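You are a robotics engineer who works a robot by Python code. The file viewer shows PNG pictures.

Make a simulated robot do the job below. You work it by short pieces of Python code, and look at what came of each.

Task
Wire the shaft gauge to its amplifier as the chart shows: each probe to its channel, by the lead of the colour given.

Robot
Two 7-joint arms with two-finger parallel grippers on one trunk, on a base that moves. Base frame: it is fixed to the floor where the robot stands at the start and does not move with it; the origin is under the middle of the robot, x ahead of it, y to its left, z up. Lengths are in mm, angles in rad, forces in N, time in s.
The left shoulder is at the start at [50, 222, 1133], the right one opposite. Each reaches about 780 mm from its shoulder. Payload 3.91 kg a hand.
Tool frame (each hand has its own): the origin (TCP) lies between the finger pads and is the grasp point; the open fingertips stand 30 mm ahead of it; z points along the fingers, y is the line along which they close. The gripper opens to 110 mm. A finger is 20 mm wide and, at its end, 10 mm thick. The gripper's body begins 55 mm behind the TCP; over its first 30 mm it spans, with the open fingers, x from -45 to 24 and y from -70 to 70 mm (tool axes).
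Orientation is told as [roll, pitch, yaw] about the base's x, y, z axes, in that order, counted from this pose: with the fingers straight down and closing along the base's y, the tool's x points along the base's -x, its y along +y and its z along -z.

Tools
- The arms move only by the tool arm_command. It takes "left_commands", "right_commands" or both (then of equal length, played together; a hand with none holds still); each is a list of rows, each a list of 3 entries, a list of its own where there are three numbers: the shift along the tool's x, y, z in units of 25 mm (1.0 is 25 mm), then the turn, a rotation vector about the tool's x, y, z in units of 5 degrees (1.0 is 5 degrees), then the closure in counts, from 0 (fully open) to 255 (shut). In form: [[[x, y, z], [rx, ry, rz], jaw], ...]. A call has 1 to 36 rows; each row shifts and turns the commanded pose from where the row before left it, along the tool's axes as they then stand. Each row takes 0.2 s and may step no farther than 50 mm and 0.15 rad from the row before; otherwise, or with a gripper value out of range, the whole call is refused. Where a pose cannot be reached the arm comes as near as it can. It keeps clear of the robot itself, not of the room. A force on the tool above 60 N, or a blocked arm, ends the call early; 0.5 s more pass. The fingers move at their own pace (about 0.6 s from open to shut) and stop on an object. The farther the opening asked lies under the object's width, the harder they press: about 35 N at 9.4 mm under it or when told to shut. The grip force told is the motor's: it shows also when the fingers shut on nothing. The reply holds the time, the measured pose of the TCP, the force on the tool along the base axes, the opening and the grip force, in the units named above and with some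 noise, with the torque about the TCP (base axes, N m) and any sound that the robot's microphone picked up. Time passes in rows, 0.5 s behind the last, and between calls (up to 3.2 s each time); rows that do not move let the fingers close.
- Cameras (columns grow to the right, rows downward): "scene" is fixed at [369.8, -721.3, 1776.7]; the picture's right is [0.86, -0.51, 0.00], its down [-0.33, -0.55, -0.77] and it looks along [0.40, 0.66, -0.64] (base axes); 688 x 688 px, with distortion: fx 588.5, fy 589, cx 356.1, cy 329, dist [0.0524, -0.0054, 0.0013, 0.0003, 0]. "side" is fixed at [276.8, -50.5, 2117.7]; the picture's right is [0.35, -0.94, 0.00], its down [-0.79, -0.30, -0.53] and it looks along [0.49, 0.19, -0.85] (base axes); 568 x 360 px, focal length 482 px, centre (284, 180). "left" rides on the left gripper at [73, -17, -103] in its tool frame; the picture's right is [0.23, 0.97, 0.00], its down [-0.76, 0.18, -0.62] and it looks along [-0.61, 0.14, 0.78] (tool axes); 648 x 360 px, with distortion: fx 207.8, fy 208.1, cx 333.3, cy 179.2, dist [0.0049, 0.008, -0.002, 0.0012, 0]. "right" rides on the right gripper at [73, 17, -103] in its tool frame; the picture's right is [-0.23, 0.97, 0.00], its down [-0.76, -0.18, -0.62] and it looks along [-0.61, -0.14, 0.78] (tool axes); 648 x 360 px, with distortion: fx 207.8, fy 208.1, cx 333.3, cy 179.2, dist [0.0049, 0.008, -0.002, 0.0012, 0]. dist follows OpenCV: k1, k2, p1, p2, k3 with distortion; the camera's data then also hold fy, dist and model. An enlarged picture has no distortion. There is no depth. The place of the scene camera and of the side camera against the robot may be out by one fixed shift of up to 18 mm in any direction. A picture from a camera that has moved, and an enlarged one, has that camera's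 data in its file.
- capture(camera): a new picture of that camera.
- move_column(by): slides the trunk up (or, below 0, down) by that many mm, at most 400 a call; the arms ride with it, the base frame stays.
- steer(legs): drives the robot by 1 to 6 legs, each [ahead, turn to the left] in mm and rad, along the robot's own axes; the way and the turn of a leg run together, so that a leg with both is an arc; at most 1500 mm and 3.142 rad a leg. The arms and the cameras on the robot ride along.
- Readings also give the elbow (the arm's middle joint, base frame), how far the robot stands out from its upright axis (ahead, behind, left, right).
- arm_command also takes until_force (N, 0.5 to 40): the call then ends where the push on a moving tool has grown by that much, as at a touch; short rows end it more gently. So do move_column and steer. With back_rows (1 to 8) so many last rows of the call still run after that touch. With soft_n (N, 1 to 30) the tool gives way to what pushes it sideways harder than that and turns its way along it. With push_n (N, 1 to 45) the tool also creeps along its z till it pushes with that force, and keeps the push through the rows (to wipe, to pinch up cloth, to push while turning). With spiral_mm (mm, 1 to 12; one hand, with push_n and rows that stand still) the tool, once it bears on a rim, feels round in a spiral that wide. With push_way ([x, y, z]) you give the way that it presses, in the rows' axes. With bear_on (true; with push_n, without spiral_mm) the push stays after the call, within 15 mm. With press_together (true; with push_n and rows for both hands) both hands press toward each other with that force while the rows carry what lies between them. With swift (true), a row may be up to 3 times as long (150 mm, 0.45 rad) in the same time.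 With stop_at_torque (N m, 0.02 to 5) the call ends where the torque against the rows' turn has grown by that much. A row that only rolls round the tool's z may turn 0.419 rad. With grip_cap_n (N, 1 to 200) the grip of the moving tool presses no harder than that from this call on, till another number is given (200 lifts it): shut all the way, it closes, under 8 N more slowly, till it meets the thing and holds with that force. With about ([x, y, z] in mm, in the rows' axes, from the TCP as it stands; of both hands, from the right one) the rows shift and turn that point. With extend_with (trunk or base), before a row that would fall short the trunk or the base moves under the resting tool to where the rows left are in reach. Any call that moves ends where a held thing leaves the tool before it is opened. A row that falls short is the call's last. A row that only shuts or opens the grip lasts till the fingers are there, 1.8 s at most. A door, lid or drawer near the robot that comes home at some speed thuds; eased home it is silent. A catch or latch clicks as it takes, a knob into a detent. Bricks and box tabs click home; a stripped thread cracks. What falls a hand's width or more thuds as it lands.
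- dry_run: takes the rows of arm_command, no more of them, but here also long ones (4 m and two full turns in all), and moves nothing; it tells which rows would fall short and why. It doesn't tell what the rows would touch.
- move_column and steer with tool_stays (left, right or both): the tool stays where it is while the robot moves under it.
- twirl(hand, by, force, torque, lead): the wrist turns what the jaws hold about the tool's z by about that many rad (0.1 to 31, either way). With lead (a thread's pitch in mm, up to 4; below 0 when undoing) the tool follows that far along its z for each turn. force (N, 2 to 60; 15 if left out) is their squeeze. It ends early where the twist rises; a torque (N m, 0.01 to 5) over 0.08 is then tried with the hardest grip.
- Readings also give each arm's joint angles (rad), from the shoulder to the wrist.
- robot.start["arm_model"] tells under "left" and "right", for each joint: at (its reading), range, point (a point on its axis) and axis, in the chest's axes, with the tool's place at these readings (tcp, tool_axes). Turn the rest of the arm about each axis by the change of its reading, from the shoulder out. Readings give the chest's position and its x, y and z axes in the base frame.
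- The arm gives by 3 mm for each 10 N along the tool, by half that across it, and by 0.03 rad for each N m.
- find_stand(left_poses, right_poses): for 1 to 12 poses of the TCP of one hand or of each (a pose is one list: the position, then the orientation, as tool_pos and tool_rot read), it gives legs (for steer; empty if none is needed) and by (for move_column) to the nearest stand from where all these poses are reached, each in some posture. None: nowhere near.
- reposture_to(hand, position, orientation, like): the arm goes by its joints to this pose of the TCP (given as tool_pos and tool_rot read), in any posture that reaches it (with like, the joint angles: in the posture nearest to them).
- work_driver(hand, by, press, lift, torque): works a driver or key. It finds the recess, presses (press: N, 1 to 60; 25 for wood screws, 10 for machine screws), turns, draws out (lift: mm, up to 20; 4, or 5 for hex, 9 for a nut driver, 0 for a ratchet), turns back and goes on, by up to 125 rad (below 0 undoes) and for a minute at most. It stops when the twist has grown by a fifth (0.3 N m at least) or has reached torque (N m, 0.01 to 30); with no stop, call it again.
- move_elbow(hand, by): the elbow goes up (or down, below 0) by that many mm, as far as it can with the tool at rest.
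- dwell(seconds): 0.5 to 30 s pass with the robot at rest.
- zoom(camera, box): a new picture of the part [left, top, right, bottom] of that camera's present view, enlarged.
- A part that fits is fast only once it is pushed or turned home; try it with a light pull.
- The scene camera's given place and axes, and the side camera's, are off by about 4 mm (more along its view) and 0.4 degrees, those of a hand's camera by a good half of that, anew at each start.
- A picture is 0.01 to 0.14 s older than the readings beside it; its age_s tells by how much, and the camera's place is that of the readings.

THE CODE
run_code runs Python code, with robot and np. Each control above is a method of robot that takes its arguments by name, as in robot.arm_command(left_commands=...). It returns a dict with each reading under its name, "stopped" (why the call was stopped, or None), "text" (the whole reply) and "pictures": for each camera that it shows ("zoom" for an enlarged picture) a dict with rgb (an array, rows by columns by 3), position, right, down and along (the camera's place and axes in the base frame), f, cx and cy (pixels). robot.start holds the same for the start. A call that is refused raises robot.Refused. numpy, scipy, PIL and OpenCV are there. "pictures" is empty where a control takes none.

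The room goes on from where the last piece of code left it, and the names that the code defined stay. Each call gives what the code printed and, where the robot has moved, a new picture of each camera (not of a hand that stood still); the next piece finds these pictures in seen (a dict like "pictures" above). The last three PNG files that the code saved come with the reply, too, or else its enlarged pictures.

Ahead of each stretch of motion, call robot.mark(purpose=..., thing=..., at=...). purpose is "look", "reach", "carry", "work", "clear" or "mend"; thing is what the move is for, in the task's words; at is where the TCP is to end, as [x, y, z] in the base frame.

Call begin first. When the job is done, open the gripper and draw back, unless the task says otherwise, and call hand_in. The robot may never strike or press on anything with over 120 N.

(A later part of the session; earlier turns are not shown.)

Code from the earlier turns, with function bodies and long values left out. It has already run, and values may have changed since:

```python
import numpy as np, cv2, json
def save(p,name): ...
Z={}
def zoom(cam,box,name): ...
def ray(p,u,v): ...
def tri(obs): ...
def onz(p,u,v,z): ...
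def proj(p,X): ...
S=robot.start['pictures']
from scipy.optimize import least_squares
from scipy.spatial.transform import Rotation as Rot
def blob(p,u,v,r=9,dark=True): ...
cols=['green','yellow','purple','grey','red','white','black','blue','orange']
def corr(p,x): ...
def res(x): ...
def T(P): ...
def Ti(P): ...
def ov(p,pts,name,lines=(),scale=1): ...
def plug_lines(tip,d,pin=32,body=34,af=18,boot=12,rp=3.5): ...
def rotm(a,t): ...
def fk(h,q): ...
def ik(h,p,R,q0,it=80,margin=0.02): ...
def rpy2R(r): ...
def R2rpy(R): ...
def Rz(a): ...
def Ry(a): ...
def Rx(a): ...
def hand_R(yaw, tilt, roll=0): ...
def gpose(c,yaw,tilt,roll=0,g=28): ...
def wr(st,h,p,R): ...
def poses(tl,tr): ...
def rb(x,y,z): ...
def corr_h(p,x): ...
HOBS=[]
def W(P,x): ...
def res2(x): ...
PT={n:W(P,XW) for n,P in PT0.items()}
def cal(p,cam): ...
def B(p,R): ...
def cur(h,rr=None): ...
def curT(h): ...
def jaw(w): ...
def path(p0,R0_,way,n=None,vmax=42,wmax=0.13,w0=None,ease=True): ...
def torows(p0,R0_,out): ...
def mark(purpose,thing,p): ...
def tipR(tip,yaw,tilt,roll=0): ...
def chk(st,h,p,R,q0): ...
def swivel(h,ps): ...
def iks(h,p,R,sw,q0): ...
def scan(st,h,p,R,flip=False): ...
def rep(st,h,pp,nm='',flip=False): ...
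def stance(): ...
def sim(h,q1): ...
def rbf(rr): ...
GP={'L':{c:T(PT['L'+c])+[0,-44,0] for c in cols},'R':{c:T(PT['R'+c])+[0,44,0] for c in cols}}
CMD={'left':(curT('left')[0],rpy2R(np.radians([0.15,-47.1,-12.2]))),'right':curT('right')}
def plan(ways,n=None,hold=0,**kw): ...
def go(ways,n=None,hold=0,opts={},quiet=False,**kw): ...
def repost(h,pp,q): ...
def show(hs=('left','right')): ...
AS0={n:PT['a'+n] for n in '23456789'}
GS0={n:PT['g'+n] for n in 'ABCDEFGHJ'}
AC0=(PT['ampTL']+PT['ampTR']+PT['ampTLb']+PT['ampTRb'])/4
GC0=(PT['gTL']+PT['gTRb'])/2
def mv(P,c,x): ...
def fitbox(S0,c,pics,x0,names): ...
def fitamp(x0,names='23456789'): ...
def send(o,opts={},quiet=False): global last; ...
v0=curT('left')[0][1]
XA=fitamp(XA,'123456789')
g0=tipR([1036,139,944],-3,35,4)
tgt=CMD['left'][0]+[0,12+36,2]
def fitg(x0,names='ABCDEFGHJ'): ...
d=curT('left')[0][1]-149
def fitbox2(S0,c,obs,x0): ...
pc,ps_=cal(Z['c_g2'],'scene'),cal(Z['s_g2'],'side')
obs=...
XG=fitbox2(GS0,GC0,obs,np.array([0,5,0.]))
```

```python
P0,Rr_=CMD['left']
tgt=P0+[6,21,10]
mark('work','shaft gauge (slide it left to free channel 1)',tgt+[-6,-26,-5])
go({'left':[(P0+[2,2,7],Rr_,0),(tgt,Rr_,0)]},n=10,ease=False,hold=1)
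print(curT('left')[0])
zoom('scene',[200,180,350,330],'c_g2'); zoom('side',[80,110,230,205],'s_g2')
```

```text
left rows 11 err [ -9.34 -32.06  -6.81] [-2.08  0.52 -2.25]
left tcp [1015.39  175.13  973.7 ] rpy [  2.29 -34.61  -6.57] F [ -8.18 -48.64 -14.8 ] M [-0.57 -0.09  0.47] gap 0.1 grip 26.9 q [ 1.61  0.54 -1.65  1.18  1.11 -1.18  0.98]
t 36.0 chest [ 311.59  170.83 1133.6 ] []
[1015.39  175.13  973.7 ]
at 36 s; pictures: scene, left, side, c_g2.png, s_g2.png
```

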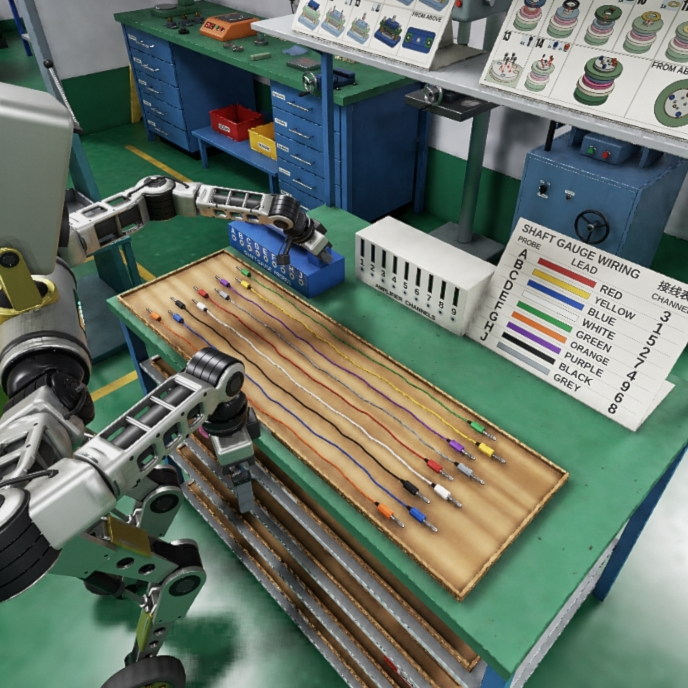

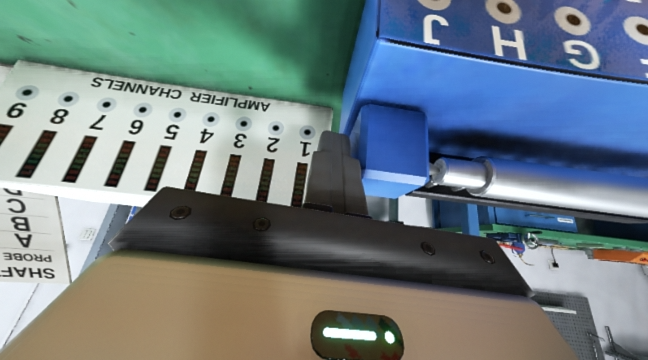

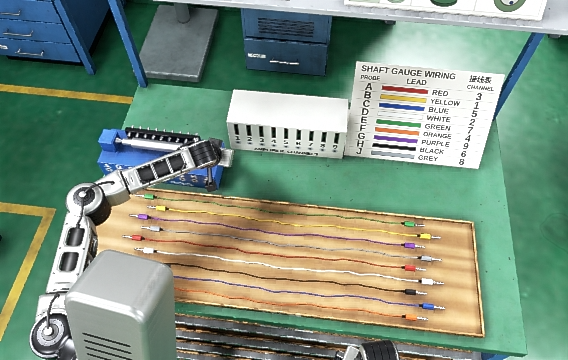

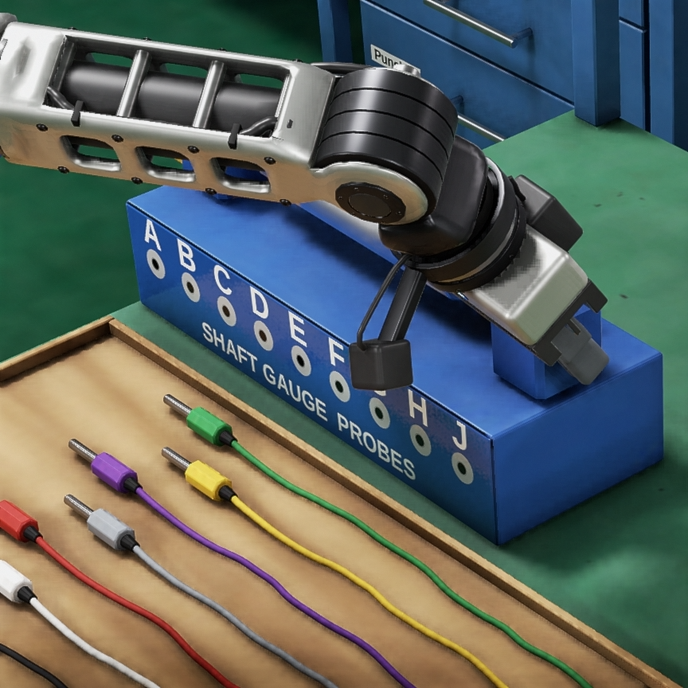

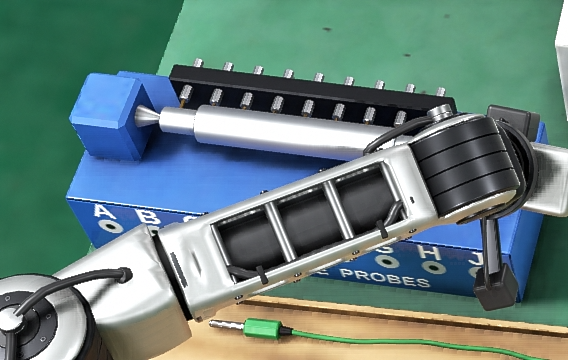

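```python
pc,ps_=cal(Z['c_g2'],'scene'),cal(Z['s_g2'],'side')
obs=[(pc,n,blob(pc,*q,r=7)) for n,q in zip('ABCDEFHJ',[(156,264),(191,287),(226,311),(263,336),(301,361),(339,386),(420,439),(462,467)])]+[(ps_,n,blob(ps_,*q,r=5)) for n,q in zip('AH',[(111,226),(434,268)])]
XG=fitbox2(GS0,GC0,obs,np.array([0,27,-0.01]))
for n in ('gTL','gTR','gTRb','blkFR'): print(n,T(mv(PT[n],GC0,XG)))
for q in [(113,314),(140,301)]: print('edge',T(onz(pc,*q,850.2)))
for q in [(185,5),(160,60)]: print('edge',T(onz(ps_,*q,850.2)))
```

```text
shift [ 1.13 27.68] turn deg -1.22 res [0.16 0.18 0.07 0.14 0.08 0.   0.07 0.23 0.34 0.04]
gTL [976.23 541.2  924.73]
gTR [966.69 182.42 925.2 ]
gTRb [1095.74  180.34  925.05]
blkFR [1009.89  189.36  979.66]
edge [955.64 543.13 850.2 ]
edge [977.16 544.06 850.2 ]
edge [1236.46  544.21  850.2 ]
edge [1173.2   547.87  850.2 ]
at 36 s; pictures: none, as the robot has not moved
```

```python
def toolcam(p,h,rr=None):
    P,R=cur(h,rr); q=dict(p); q['position']=R.T@(np.array(p['position'])-P)
    for k in('right','down','along'): q[k]=R.T@np.array(p[k])
    return q
pl=toolcam(cal(seen['left'],'left'),'left'); print(pl['position'],pl['along'])
for q in [(163,188),(494,238)]: print('rail',onz(pl,*q,-55))
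def onx(p,u,v,x):
    o,d=ray(p,u,v);return o+d*(x-o[0])/d[0]
for q in [(108,250),(530,297),(95,262),(550,318),(0,328),(590,358)]: print('side',onx(pl,*q,24))
pz=toolcam(cal(zoom('left',[290,115,390,225],'f1'),'left'),'left')
ls=[]
for y in(-10,0,10): ls+=[([10,y,30],[10,y,5])]
ls+=[([10,-10,30],[10,10,30])]
ov(pz,[],'o.png',ls,scale=1.6)
for n in '1239': print(n,T(mv(AS0[n],AC0,XA)))
for n in 'AEJ': print(n,T(mv(GS0[n],GC0,XG)))
print(GP['L']['green'],GP['R']['green'])
```

```text
[  71.68  -18.12 -105.2 ] [-0.61  0.15  0.78]
rail [ 16.53 -60.66 -55.  ]
rail [ 18.28  60.24 -55.  ]
side [ 24.   -53.83 -80.69]
side [ 24.    49.21 -80.01]
side [ 24.   -54.   -83.27]
side [ 24.    50.77 -84.79]
side [ 24.   -56.93 -93.48]
side [ 24.    53.56 -92.13]
1 [1126.99  146.27  889.43]
2 [1127.31  108.29  889.49]
3 [1127.63   70.3   889.55]
9 [1130.01 -158.14  889.58]
A [975.2  516.22 890.7 ]
E [971.8  364.41 890.54]
J [968.32 212.43 890.54]
[911.44 378.81 864.61] [ 916.72 -392.37  864.81]
at 36 s; pictures: f1.png, o.png
```

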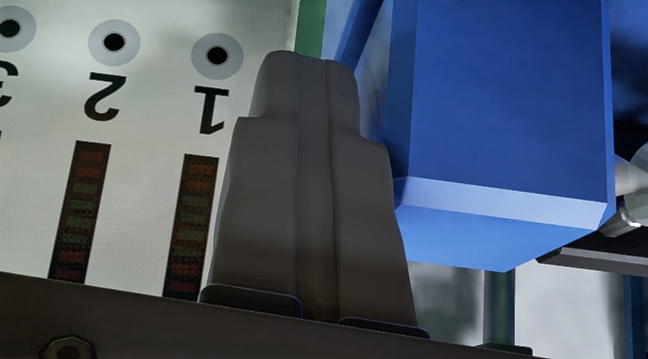

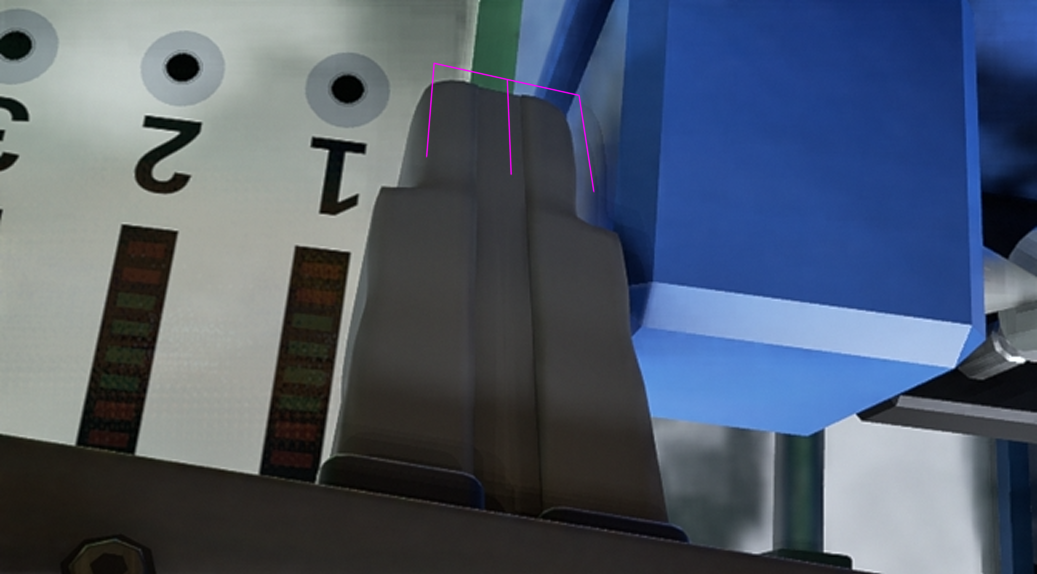

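```python
CAL=[(h,p,PT[n],np.array(q,float),1.0) for h,p,n,q in HOBS]
AS={n:mv(AS0[n],AC0,XA) for n in AS0}; GS={n:mv(GS0[n],GC0,XG) for n in GS0}
def addsock(h,box,SS,names,r=14,name='k'):
    p=zoom(h,box,name); pc=cal(p,h); out=[]
    for n in names:
        q=proj(pc,SS[n])[0]
        if r<q[0]<p['rgb'].shape[1]-r-1 and r<q[1]<p['rgb'].shape[0]-r-1:
            b=np.array(blob(p,*q,r=r)); b=np.array(blob(p,*b,r=r)); out.append((h,p,SS[n],b,0.6)); print(n,b-q,end='; ')
    print(); return out
CAL+=addsock('left',[15,60,175,150],AS,'6789',r=16,name='k1')
CAL+=addsock('left',[165,80,325,170],AS,'12345',r=16,name='k2')
```

```text
6 [-13.66   6.74]; 7 [-14.89   6.94]; 8 [-16.22   7.32]; 9 [-16.5    7.63]; 
1 [-4.85  5.7 ]; 2 [-7.38  5.79]; 3 [-9.54  6.02]; 4 [-11.2    6.26]; 5 [-12.41   6.58];
at 36 s; pictures: k1.png, k2.png
```

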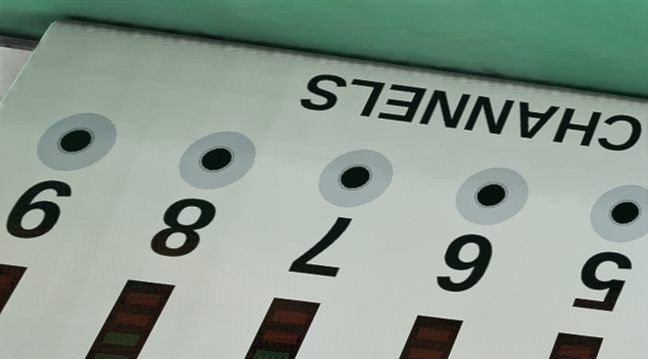

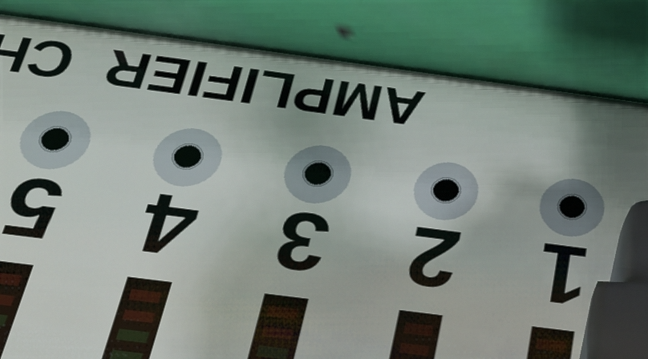

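```python
YL=np.arctan2(*(T(PT['Lred'])-T(PT['Rred']))[[1,0]]); print('lead yaw',np.degrees(YL))
def pickpose(side,c,tilt,dz=0,at=None,yaw=None):
    t=np.radians(tilt); C=np.array(GP[side][c] if at is None else at,float)
    yaw=(YL if side=='L' else YL-np.pi) if yaw is None else yaw
    R=hand_R(yaw,t); d=np.array([np.cos(yaw),np.sin(yaw),0])
    hgt=30*np.cos(t)+10*np.sin(t)-6.8      # TCP above the plug's axis
    g=hgt/np.cos(t)
    return C-d*BACK(tilt)-R[:,2]*g+[0,0,dz],R
def BACK(tilt): return 0.0
P0,Rr_=CMD['left']
hov=pickpose('L','green',20,dz=38)
mark('clear','shaft gauge',P0+[-6,-42,0])
go({'left':[(P0+[-6,-42,-5],Rr_,0)]},n=4,quiet=True)
mark('reach','green lead, left plug',hov[0])
go({'left':[(np.array([985,172,1012.]),hand_R(np.radians(8),np.radians(31)),8),(np.array([925,290,1000.]),hand_R(np.radians(60),np.radians(23)),28),(*hov,34)]})
```

```text
lead yaw 90.36880113093066
left rows 15 err [1.84 3.34 0.28] [-0.12  0.05 -0.61]
left tcp [913.34 373.13 927.7 ] rpy [  0.06 -19.88  89.74] F [ 0.49 -0.12  0.4 ] M [-0.04  0.05  0.03] gap 34.1 grip 0.0 q [ 1.52  0.86 -1.58  1.33  1.31 -1.76  2.35]
t 40.9 chest [ 310.48  173.06 1134.1 ] []
at 41 s; pictures: scene, right, left, side
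```

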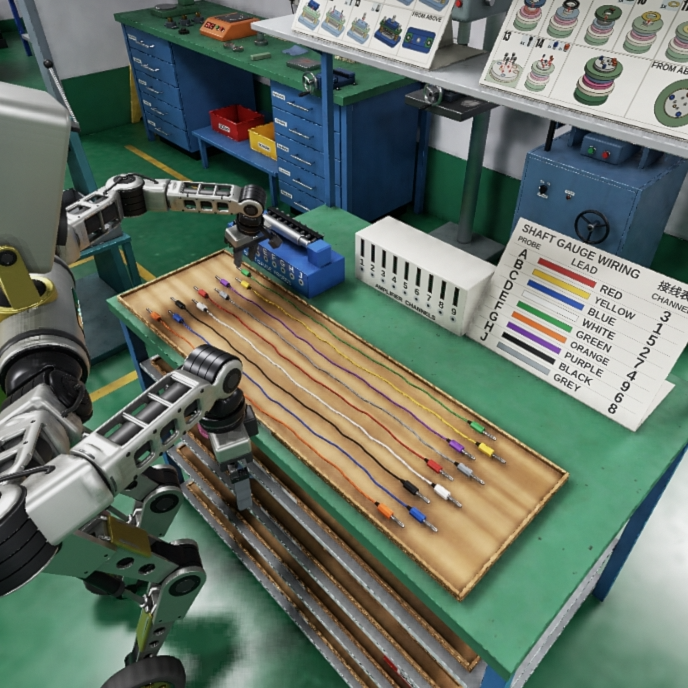

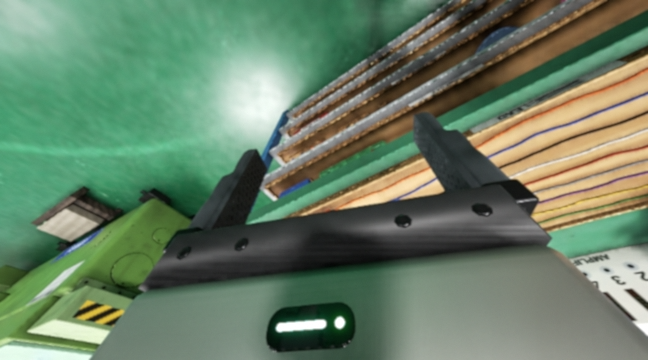

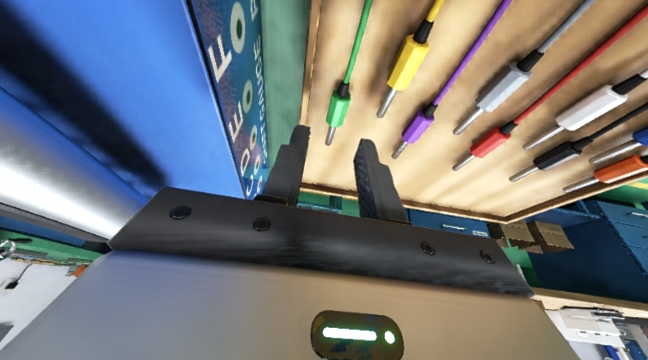

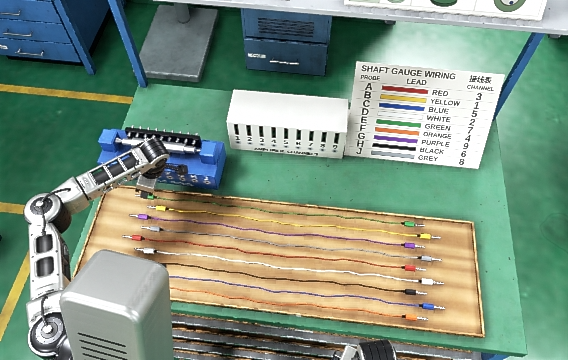

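```python
def plug_lines(tip,d,pin=30,body=28,af=16,boot=10,rp=3):
    d=d/np.linalg.norm(d); s=np.cross([0,0,1.],d); s/=np.linalg.norm(s); w=np.cross(d,s)
    L=[];r=af/2/np.cos(np.pi/8)
    ring=[r*(np.cos(a)*s+np.sin(a)*w) for a in np.pi/8+np.arange(8)*np.pi/4]
    for i in range(8):
        a,b=ring[i],ring[(i+1)%8]
        L+=[(tip-d*pin+a,tip-d*pin+b),(tip-d*(pin+body)+a,tip-d*(pin+body)+b),(tip-d*pin+a,tip-d*(pin+body)+a)]
    L.append((tip,tip-d*(pin+body+boot)))
    return L
dL=Ti([np.cos(YL),np.sin(YL),0])
zoom('left',[280,20,460,175],'h1'); zoom('left',[440,40,648,210],'h2'); zoom('left',[170,0,330,200],'h3')
for n in ('h1','h2'): ov(cal(Z[n],'left'),[PT['L'+c] for c in cols],n+'o.png',sum([plug_lines(PT['L'+c],dL) for c in cols[:7]],[]),scale=2)
ov(cal(Z['h3'],'left'),[GS[n] for n in 'ABCDEF'],'h3o.png',scale=2)
```

```text
at 41 s; pictures: h1o.png, h2o.png, h3o.png
```

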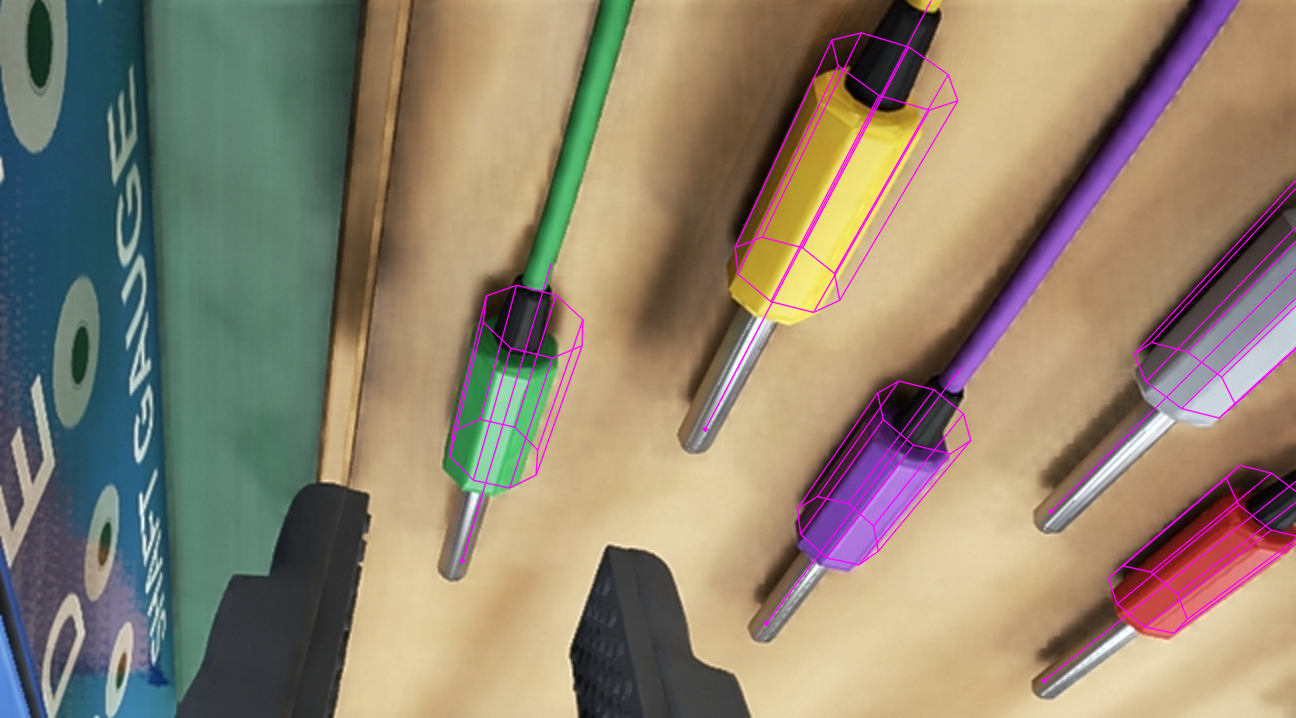

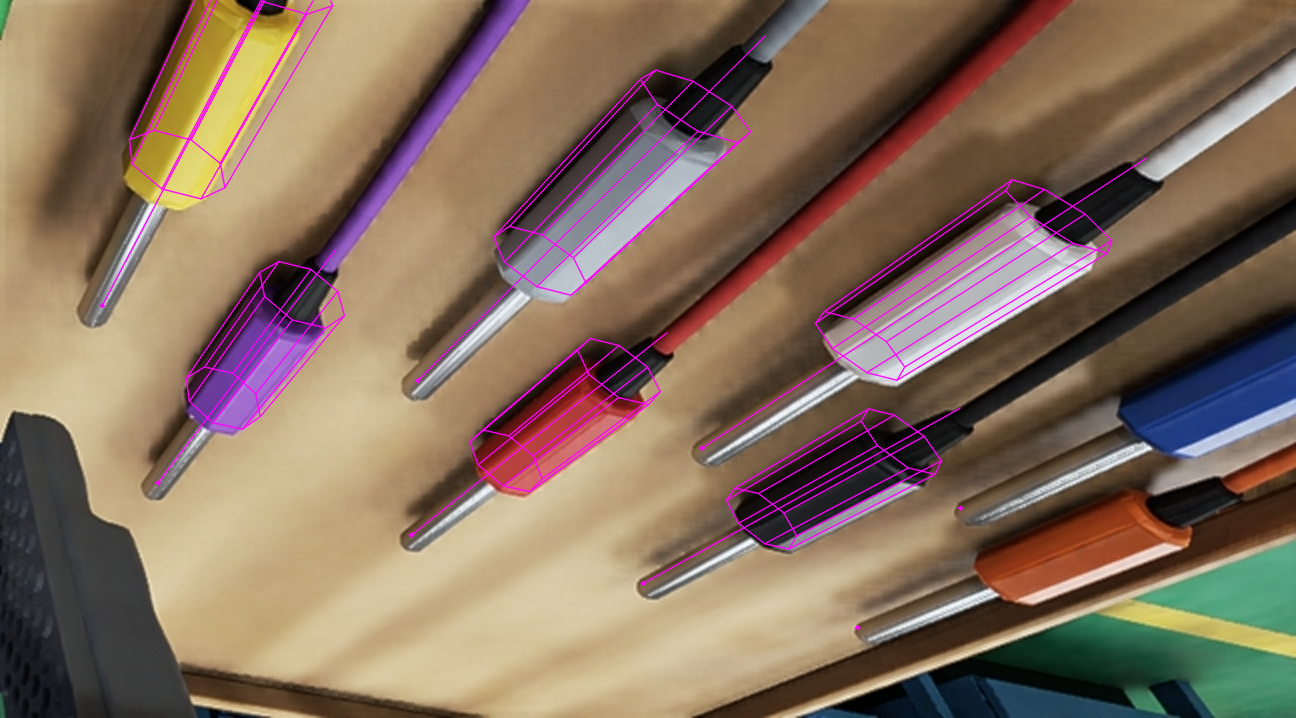

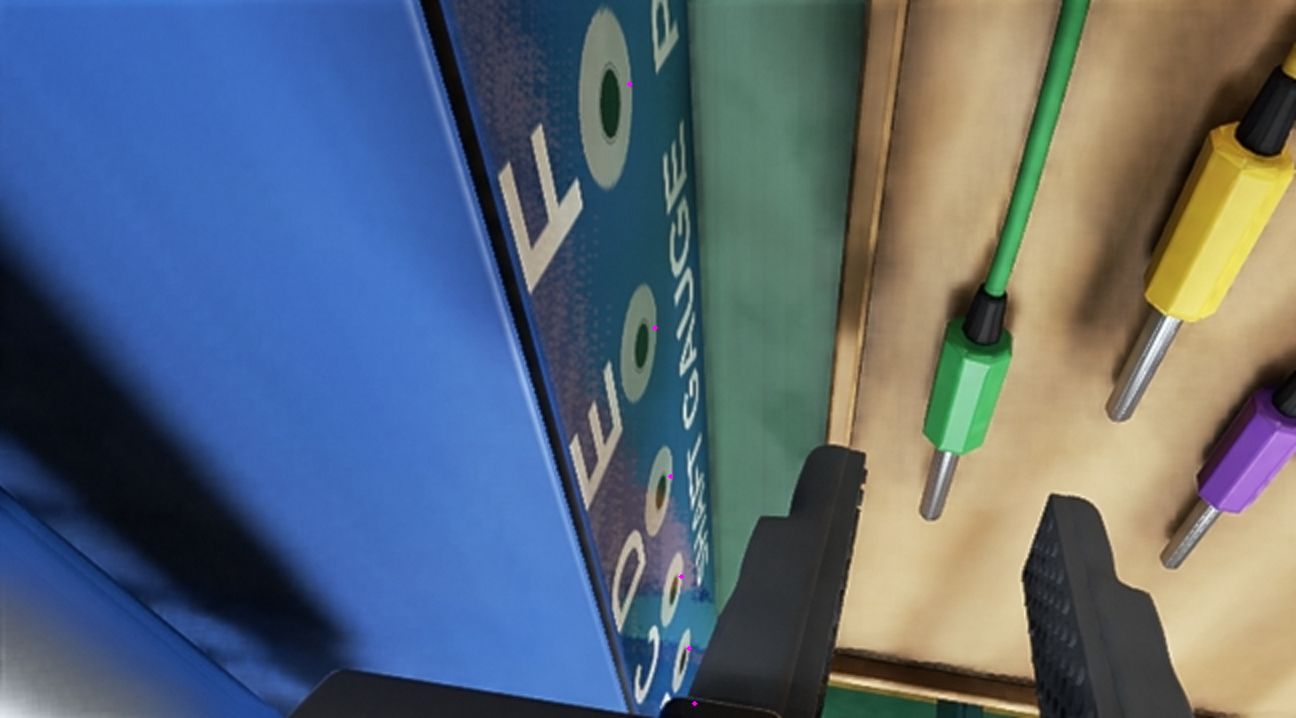

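```python
h2=lambda q:(np.array(q)+0.5)/2-0.5
for c,q in dict(green=(453,567),yellow=(695,438),purple=(764,629),grey=(1049,518),red=(1046,686)).items(): CAL.append(('left',Z['h1'],PT['L'+c]-2.8*dL,h2(q),1.0))
for c,q in dict(white=(708,452),black=(651,586),blue=(970,514),orange=(870,633)).items(): CAL.append(('left',Z['h2'],PT['L'+c]-2.8*dL,h2(q),1.0))
for n,q in dict(F=(610,103),E=(642,346),D=(661,493),C=(675,590)).items(): CAL.append(('left',Z['h3'],GS[n],h2(q),1.0))
def shot(p): return tuple(np.round(p['position'],0))
def calib(verbose=True):
    keys=sorted({shot(c[1]) for c in CAL})
    def rs(x):
        hc={'right':x[7:13],'left':x[13:19]};r=[];pe=dict(zip(keys,x[19:].reshape(-1,6)))
        for h,p,P,q,s in CAL: r+=list((proj(corr(corr_h(p,hc[h]),pe[shot(p)]),W(P,x))[0]-q)/s)
        r+=list(x[:3]/5)+list(x[3:6]/[0.001,0.001,0.003])+[x[6]/0.003]
        for h in hc: r+=list(hc[h][:3]/2)+list(hc[h][3:]/0.004)
        for k in keys: r+=list(pe[k][:3]/0.3)+list(pe[k][3:]/0.001)
        return np.array(r)
    n=19+6*len(keys); s=least_squares(rs,np.zeros(n),x_scale=np.r_[1,1,1,.001,.001,.001,.001,[1,1,1,.001,.001,.001]*(2+len(keys))],loss='soft_l1',f_scale=1.5)
    sd=np.sqrt(np.diag(np.linalg.inv(s.jac.T@s.jac)))
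    if verbose:
        print('cost',s.cost,len(s.fun)); print('map',T(s.x[:3]),np.degrees(s.x[3:6]),s.x[6],'sd',sd[:3])
        for h,i in (('right',7),('left',13)): print(h,s.x[i:i+3],np.degrees(s.x[i+3:i+6]),'sd',sd[i:i+3],np.degrees(sd[i+3:i+6]))
        for k,v in zip(keys,s.x[19:].reshape(-1,6)): print(k,v[:3],np.degrees(v[3:]))
        print(s.fun[:2*len(CAL)].reshape(-1,2).T.round(1))
    return s.x
xc=calib()
```

```text
cost 27.791958961857166 143
map [-1.99  1.59  1.45] [-0.04 -0.07  0.01] 0.001550552465392994 sd [0.63 0.64 1.6 ]
right [ 0.53 -2.14 -2.97] [-0.29  0.06 -0.08] sd [1.4  1.21 1.49] [0.14 0.1  0.09]
left [3.98 0.35 1.84] [-0.   -0.16 -0.08] sd [0.6  1.44 0.82] [0.13 0.08 0.07]
(np.float64(109.0), np.float64(724.0), np.float64(1192.0)) [0.08 0.   0.15] [-0.01 -0.07  0.07]
(np.float64(557.0), np.float64(25.0), np.float64(1145.0)) [-0.06 -0.01  0.01] [ 0.   -0.01  0.01]
(np.float64(830.0), np.float64(373.0), np.float64(1018.0)) [ 0.07  0.03 -0.23] [ 0.03  0.03 -0.02]
(np.float64(841.0), np.float64(481.0), np.float64(1002.0)) [-0.08 -0.03  0.05] [-0.01  0.01 -0.02]
[[-0.7 -0.3 -0.6  0.2 -0.1 -0.2 -0.5  0.4  0.9 -0.4 -0.2 -0.8 -1.1 -0.8 -0.2 -0.2  0.3  0.6  0.2 -0.5  0.9 -0.2 -0.3  0.3  0.5  0.7  0.6  0.8  0.1  0.1  0.5 -0.6 -1.4 -0.2  0.5  0.6  0.1  0.7  1.9
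  -0.5  1.3 -0.3  0.  -1.2  1.2 -1.5  0.  -0.5 -0.4 -1. ]
 [ 0.2  0.4 -0.8  0.1 -0.   0.5 -0.2 -0.2 -0.   1.4  0.7  0.5 -0.1  1.  -0.4 -0.4 -0.8 -0.1 -0.5  0.4 -0.1  0.3 -0.3  0.4  0.3 -0.   0.  -0.2 -0.1  0.  -0.1 -0.1 -0.   0.1  0.  -0.  -0.2 -0.1 -2.
   0.4 -0.8  0.4  0.4  1.4 -0.5  0.1  2.6  0.  -0.9 -0.5]]
at 41 s; pictures: none, as the robot has not moved
```

```python
def finger_lines(g):
    L=[]
    for s in (-1,1):
        y=s*g/2; L+=[([10,y,30],[10,y,-30]),([-10,y,30],[-10,y,-30]),([10,y,30],[-10,y,30]),([10,y,30],[10,y+s*10,30]),([10,y+s*10,30],[10,y+s*10,5])]
    return L
p=zoom('left',[270,110,410,225],'f1')
ov(toolcam(corr_h(p,xc[13:19]),'left'),[],'o.png',finger_lines(34.1),scale=2)
```

```text
at 41 s; pictures: f1.png, o.png
```

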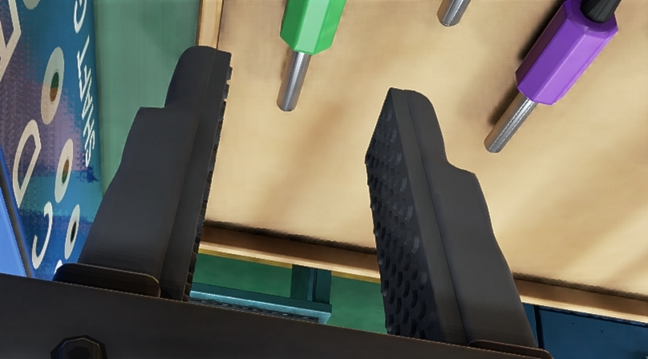

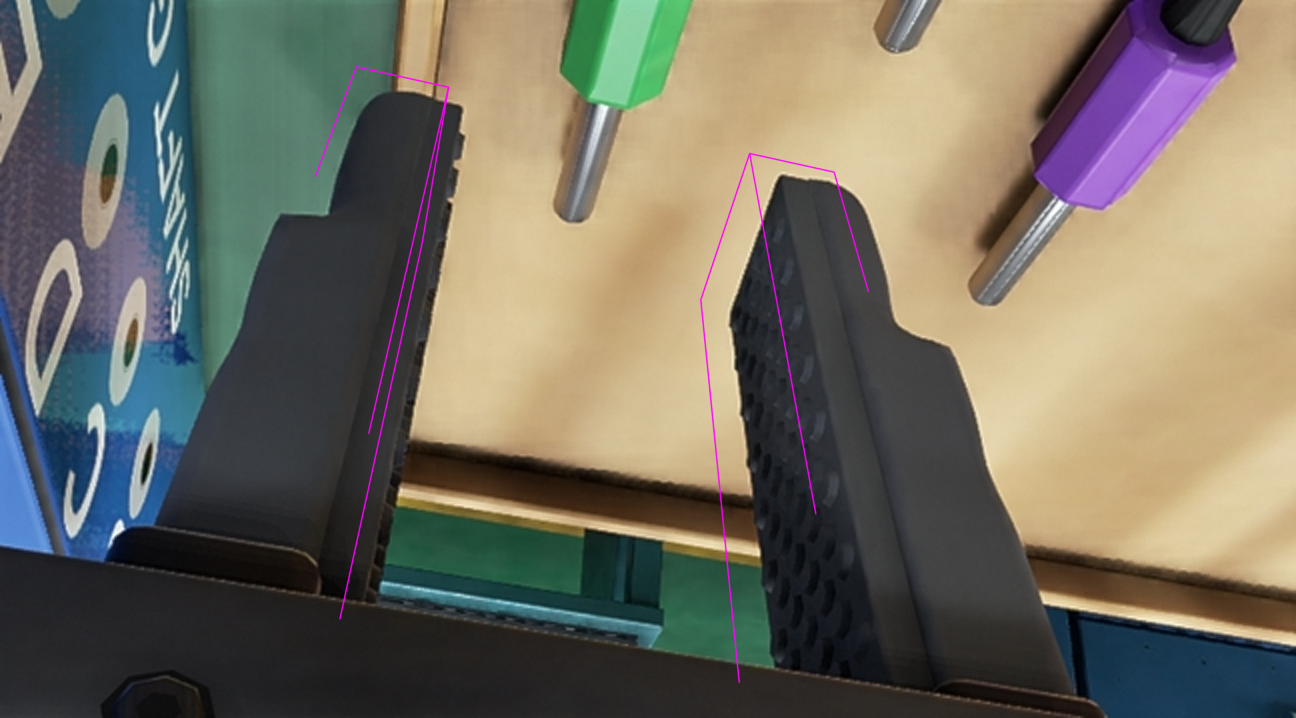

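```python
FC=[]  # hand, picture in tool frame (uncorrected), sx, sy, gap, pixel, sigma
pt=toolcam(p,'left')
for sx,sy,q in [(1,-1,(461,105)),(1,1,(781,176)),(-1,1,(733,318))]: FC.append(('left',pt,sx,sy,34.1,h2(q),1.0))
pt=toolcam(S['left'],'left',robot.start)
for sx,sy,q in [(1,-1,(251.3,113)),(1,1,(412.5,149)),(-1,1,(401,169))]: FC.append(('left',pt,sx,sy,109.9,np.array(q),0.8))
LOOSE={(841.,481.,1002.)}
def calib(verbose=True):
    keys=sorted({shot(c[1]) for c in CAL})
    def rs(x):
        hc={'right':x[7:13],'left':x[13:19]};r=[];pe=dict(zip(keys,x[22:].reshape(-1,6)))
        for h,p,P,q,s in CAL: r+=list((proj(corr(corr_h(p,hc[h]),pe[shot(p)]),W(P,x))[0]-q)/s)
        for h,p,sx,sy,g,q,s in FC: r+=list((proj(corr_h(p,hc[h]),[sx*(10+x[19]),sy*(g/2+x[20]),30+x[21]])[0]-q)/s)
        r+=list(x[19:22]/[0.7,0.7,0.7])
        r+=list(x[:3]/5)+list(x[3:6]/[0.001,0.001,0.003])+[x[6]/0.003]
        for h in hc: r+=list(hc[h][:3]/2)+list(hc[h][3:]/0.004)
        for k in keys:
            f=8 if k in LOOSE else 1
            r+=list(pe[k][:3]/0.5/f)+list(pe[k][3:]/0.0015/f)
        return np.array(r)
    n=22+6*len(keys); s=least_squares(rs,np.zeros(n),x_scale=np.r_[1,1,1,.001,.001,.001,.001,[1,1,1,.001,.001,.001]*2,1,1,1,[1,1,1,.001,.001,.001]*len(keys)],loss='soft_l1',f_scale=1.5)
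    sd=np.sqrt(np.diag(np.linalg.inv(s.jac.T@s.jac)))
    if verbose:
        print('cost',s.cost,len(s.fun)); print('map',T(s.x[:3]),np.degrees(s.x[3:6]),s.x[6],'sd',sd[:3],'finger',s.x[19:22])
        for h,i in (('right',7),('left',13)): print(h,s.x[i:i+3],np.degrees(s.x[i+3:i+6]),'sd',sd[i:i+3],np.degrees(sd[i+3:i+6]))
        for k,v in zip(keys,s.x[22:].reshape(-1,6)): print(np.array(k),T(v[:3]),np.degrees(T(v[3:])))
        print(s.fun[2*len(CAL):2*len(CAL)+2*len(FC)].reshape(-1,2).T.round(1))
    return s.x
xc=calib()
print(T(W(PT['Lgreen'],xc)),T(W(GS['E'],xc)))
```

```text
cost 32.13249961325864 158
map [-1.79 -0.84 -0.17] [-0.04 -0.03 -0.01] 0.000978532307735437 sd [1.14 0.67 1.06] finger [-0.28  1.08 -0.43]
right [-0.82 -2.67 -1.6 ] [-0.23  0.   -0.06] sd [1.42 1.23 1.33] [0.15 0.12 0.1 ]
left [ 1.47 -1.49  2.81] [ 0.04 -0.19 -0.1 ] sd [0.3  0.61 1.15] [0.15 0.1  0.09]
[ 109.  724. 1192.] [ 0.16 -0.08  0.27] [-0.03 -0.06  0.09]
[ 557.   25. 1145.] [-0.15 -0.06 -0.01] [-0.   -0.03  0.01]
[ 830.  373. 1018.] [ 0.05  0.19 -0.29] [ 0.06  0.03 -0.05]
[ 841.  481. 1002.] [-2.79 -2.48  1.33] [-0.36  0.05 -0.15]
[[-0.3  0.6 -0.6  1.3 -0.2 -0.2]
 [-0.3 -0.6 -0.7  2.7  1.   2.6]]
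[909.79 422.37 864.06] [970.19 363.92 890.08]
at 41 s; pictures: none, as the robot has not moved
```

```python
XD=xc[:7].copy(); HC={'right':xc[7:13].copy(),'left':xc[13:19].copy()}
def M(P): return T(W(P,XD))     # map point -> bench coordinates
def calf(p,cam):
    q=cal(p,cam)
    if cam in HC: return q
    Rw=Rot.from_rotvec(XD[3:6]).as_matrix(); q['position']=W(q['position'],XD)
    for k in('right','down','along'): q[k]=Rw@q[k]
    return q
def bench(p):
    q=dict(p); q['position']=T(p['position'])
    for k in('right','down','along'): q[k]=T(p[k])
    return q
def Zb(cam,box,name='z'):
    z=robot.zoom(camera=cam,box=[int(b) for b in box]); Z[name]=z['pictures']['zoom']; return bench(calf(Z[name],cam))
dl=np.array([np.cos(YL),np.sin(YL),0])
p=Zb('left',[300,20,440,160])
ov(p,[],'o.png',sum([plug_lines(M(PT['L'+c]),dl,pin=30,body=26,af=14) for c in cols[:3]],[]),scale=2.4)
p=Zb('scene',[370,470,445,545])
ov(p,[],'o2.png',sum([plug_lines(M(PT['R'+c]),-dl,pin=30,body=26,af=14) for c in cols[6:]],[]),scale=1.5)
```

```text
at 41 s; pictures: o.png, o2.png
```

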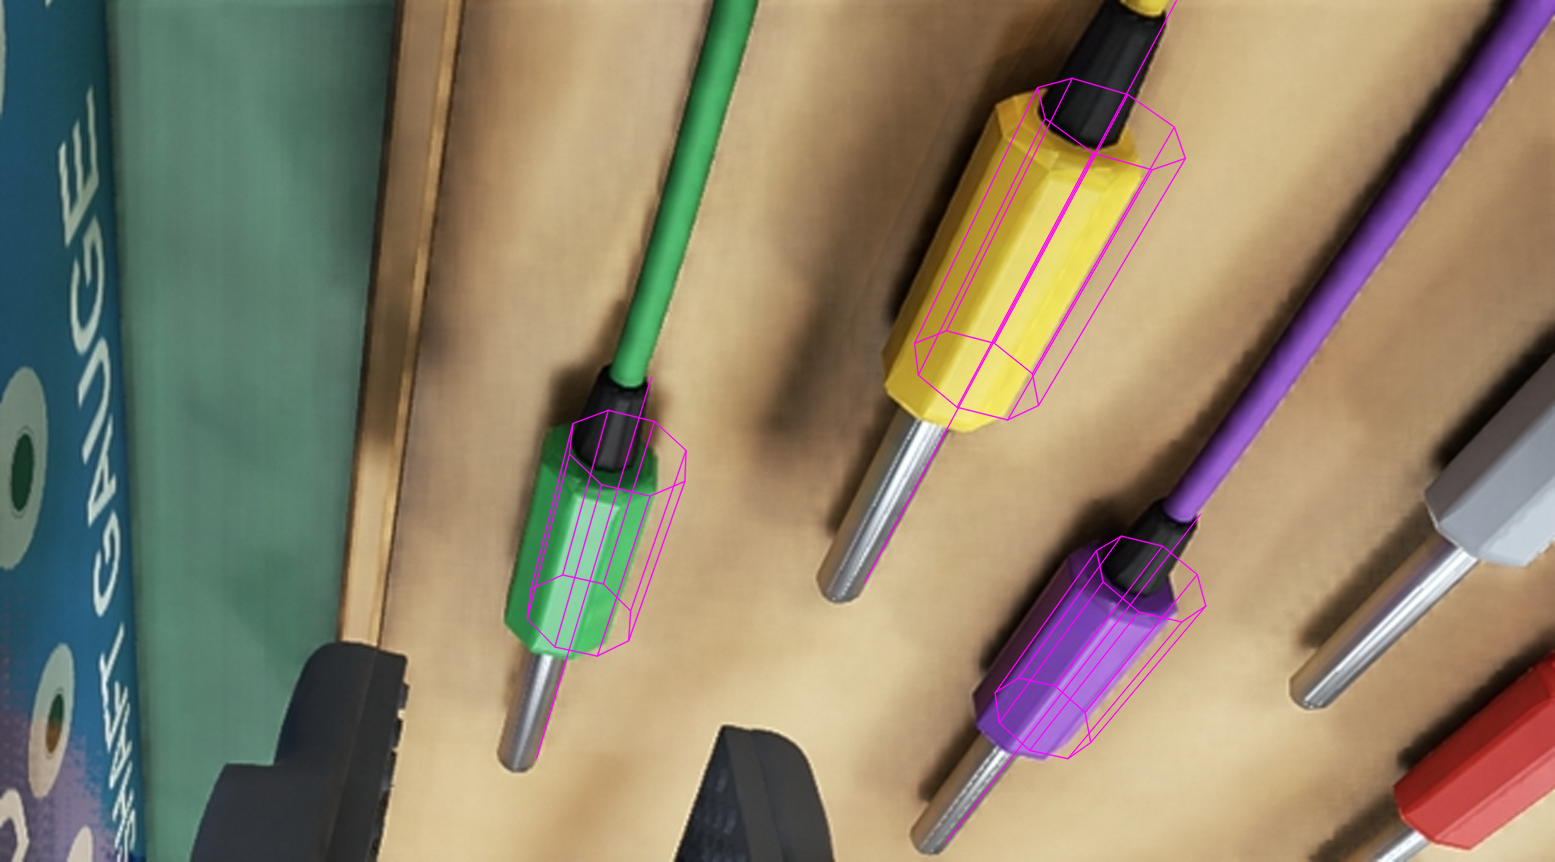

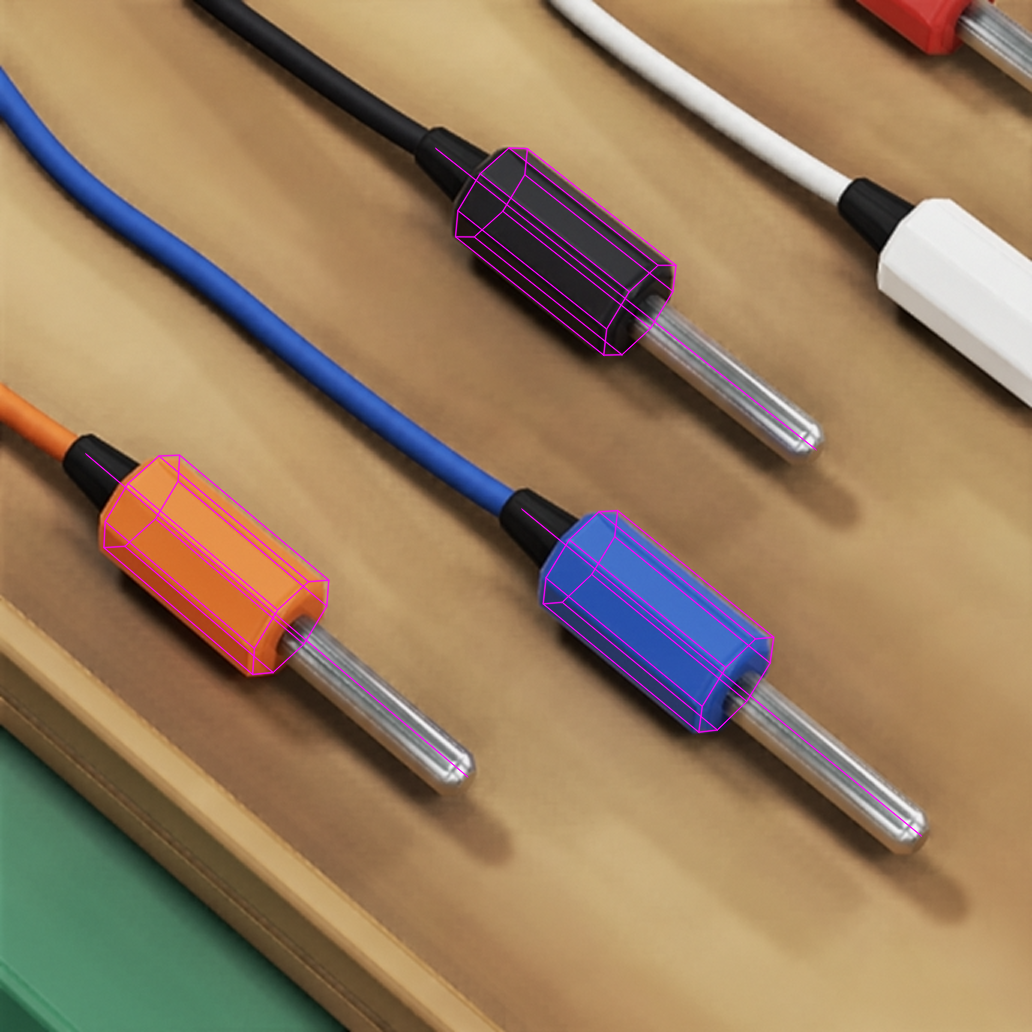

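```python
for i in range(3):
    z=robot.zoom(camera='left',box=[280,20,460,175]); q=z['pictures']['zoom']
    print(z.keys() if i==0 else '',T(q['position']),T(q['along'])*100,q['age_s'],np.abs(q['rgb'].astype(float)-Z['h1']['rgb']).mean())
print(T(Z['h1']['position']),T(Z['h1']['along'])*100)
print(z['text'])
pc=bench(calf(Z['h1'],'left')); print(proj(pc,M(PT['Lgreen'])-2.8*dl),h2((453,567)))
print(proj(corr_h(Z['h1'],xc[13:19]),W(PT['Lgreen']-2.8*dL,xc)))
```

```text
dict_keys(['stopped', 'text', '2.34 times; it has an f, cx and cy of its own', 'pictures']) [ 930.9   269.78 1001.7 ] [-14.27  83.79 -52.68] 0.026 2.285744580854454
 [ 930.9   269.78 1001.7 ] [-14.27  83.79 -52.68] 0.026 6.87651598518977
 [ 930.9   269.78 1001.7 ] [-14.27  83.79 -52.68] 0.026 9.33112096931348
[ 930.9   269.78 1001.7 ] [-14.27  83.79 -52.68]
2.34 times; it has an f, cx and cy of its own
[[234.36 280.38]] [226.25 283.25]
[[234.37 280.38]]
at 41 s; pictures: 093_zoom.png, 094_zoom.png, 095_zoom.png
```

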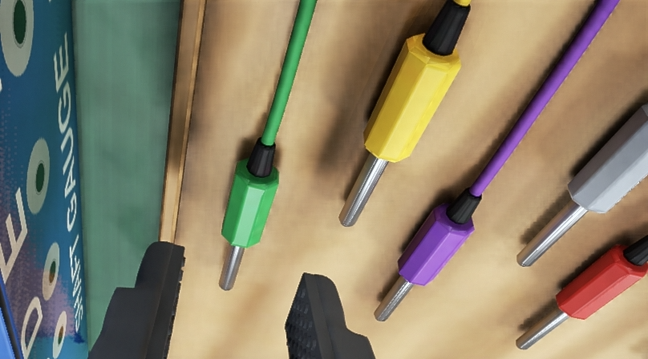

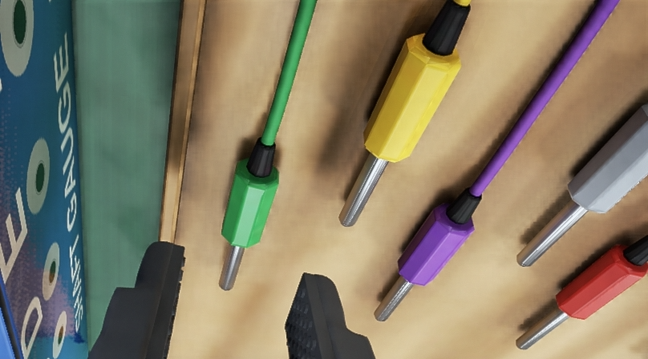

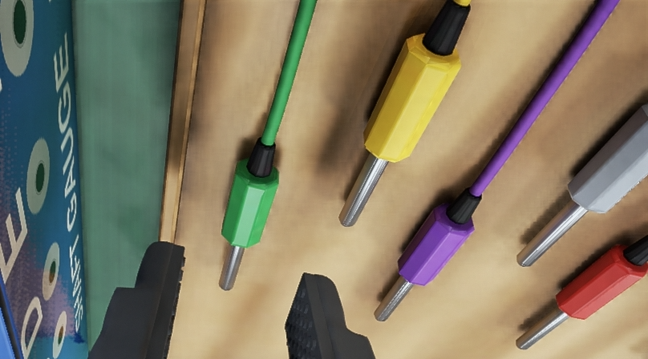

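```python
LOOSE={(830.,373.,1018.)}
xc=calib()
XD=xc[:7].copy(); HC={'right':xc[7:13].copy(),'left':xc[13:19].copy()}
print(M(PT['Lgreen']),M(GS['E']))
p=Zb('left',[300,20,440,160])
ov(p,[],'o.png',sum([plug_lines(M(PT['L'+c]),dl,pin=30,body=26,af=14) for c in cols[:3]],[]),scale=2)
```

```text
cost 32.63229646962931 158
map [ 1.23  1.45 -1.06] [-0.   -0.01  0.12] 0.002425783403766353 sd [0.88 1.1  1.07] finger [-0.31  1.07 -0.66]
right [-0.04 -1.01  0.5 ] [-0.26  0.11 -0.13] sd [1.49 1.22 1.3 ] [0.15 0.12 0.11]
left [ 1.06 -1.63  2.78] [-0.07 -0.02 -0.16] sd [0.3  0.64 1.12] [0.14 0.1  0.1 ]
[ 109.  724. 1192.] [0.23 0.14 0.21] [ 0.   -0.08  0.16]
[ 557.   25. 1145.] [-0.03 -0.   -0.06] [ 0.   -0.03  0.02]
[ 830.  373. 1018.] [ 2.9   3.34 -1.52] [ 0.07 -0.   -0.18]
[ 841.  481. 1002.] [-0.26 -0.2  -0.11] [-0.05  0.04 -0.06]
[[-0.4  0.6 -0.7  1.1 -0.2 -0.3]
 [-0.5 -0.5 -0.8  2.5  1.2  2.6]]
[911.86 425.38 863.47] [972.48 366.97 889.48]
at 41 s; pictures: o.png
```

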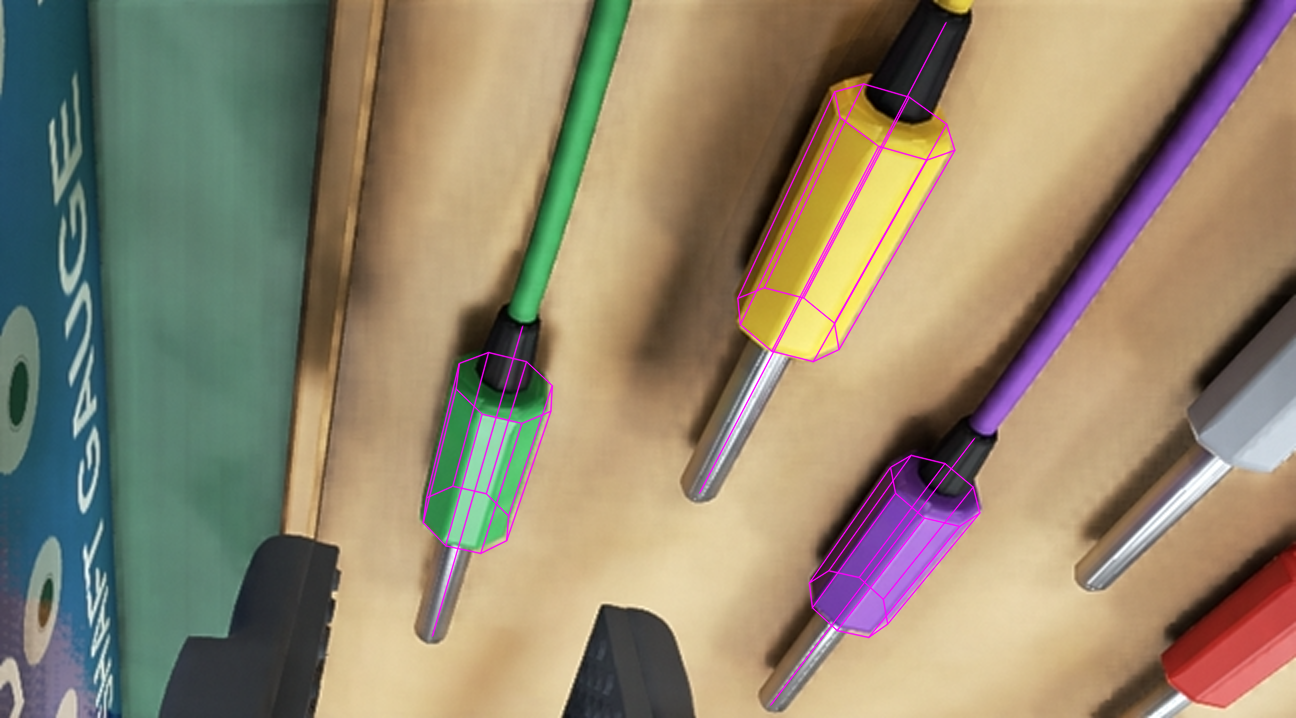

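```python
def sync(*hs):
    for h in hs: CMD[h]=curT(h)
GP={'L':{c:M(PT['L'+c])-43*dl for c in cols},'R':{c:M(PT['R'+c])+43*dl for c in cols}}
def pickpose(C,yaw,tilt,dz=0):
    t=np.radians(tilt); d=np.array([np.cos(yaw),np.sin(yaw),0])
    return np.array(C,float)+d*(10-30*np.sin(t)-10*np.cos(t))+[0,0,30*np.cos(t)+10*np.sin(t)-6.0+dz],hand_R(yaw,t)
pk=pickpose(GP['L']['green'],YL,20); print(pk[0])
sync('left'); mark('reach','green lead, left plug',pk[0])
go({'left':[(pk[0]+[0,0,4],pk[1],30)]},n=4)
P0,R_=CMD['left']
o={'left':[(P0+[0,0,-1.0*k],R_,30) for k in range(1,10)]}
send(o,dict(until_force=3))
```

```text
[912.2  372.72 889.08]
left rows 4 err [ 0.21 -1.74  6.72] [-0.06 -0.38  0.21]
left tcp [912.41 370.98 899.8 ] rpy [ -0.4  -19.94  90.72] F [-0.77  1.93  9.8 ] M [ 0.09 -0.26 -0.01] gap 30.8 grip 0.1 q [ 1.46  0.85 -1.59  1.31  1.28 -1.71  2.38]
t 41.9 chest [ 311.3  174.3 1133.1] []
left rows 9 err [ 0.26 -1.96 15.82] [ 0.17 -0.32  0.46]
left tcp [912.46 370.77 899.9 ] rpy [ -0.34 -20.17  90.95] F [-0.87 -0.2   2.8 ] M [ 0.05 -0.04  0.06] gap 30.8 grip 0.0 q [ 1.46  0.85 -1.58  1.32  1.28 -1.71  2.39]
t 42.9 chest [ 311.78  174.18 1133.6 ] ["stopped in row 3 (left hand): the force on the tool changed by as much as was asked; the commanded pose now lies on the row's line, as far along as the tool got"]
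at 43 s; pictures: scene, left, side
```

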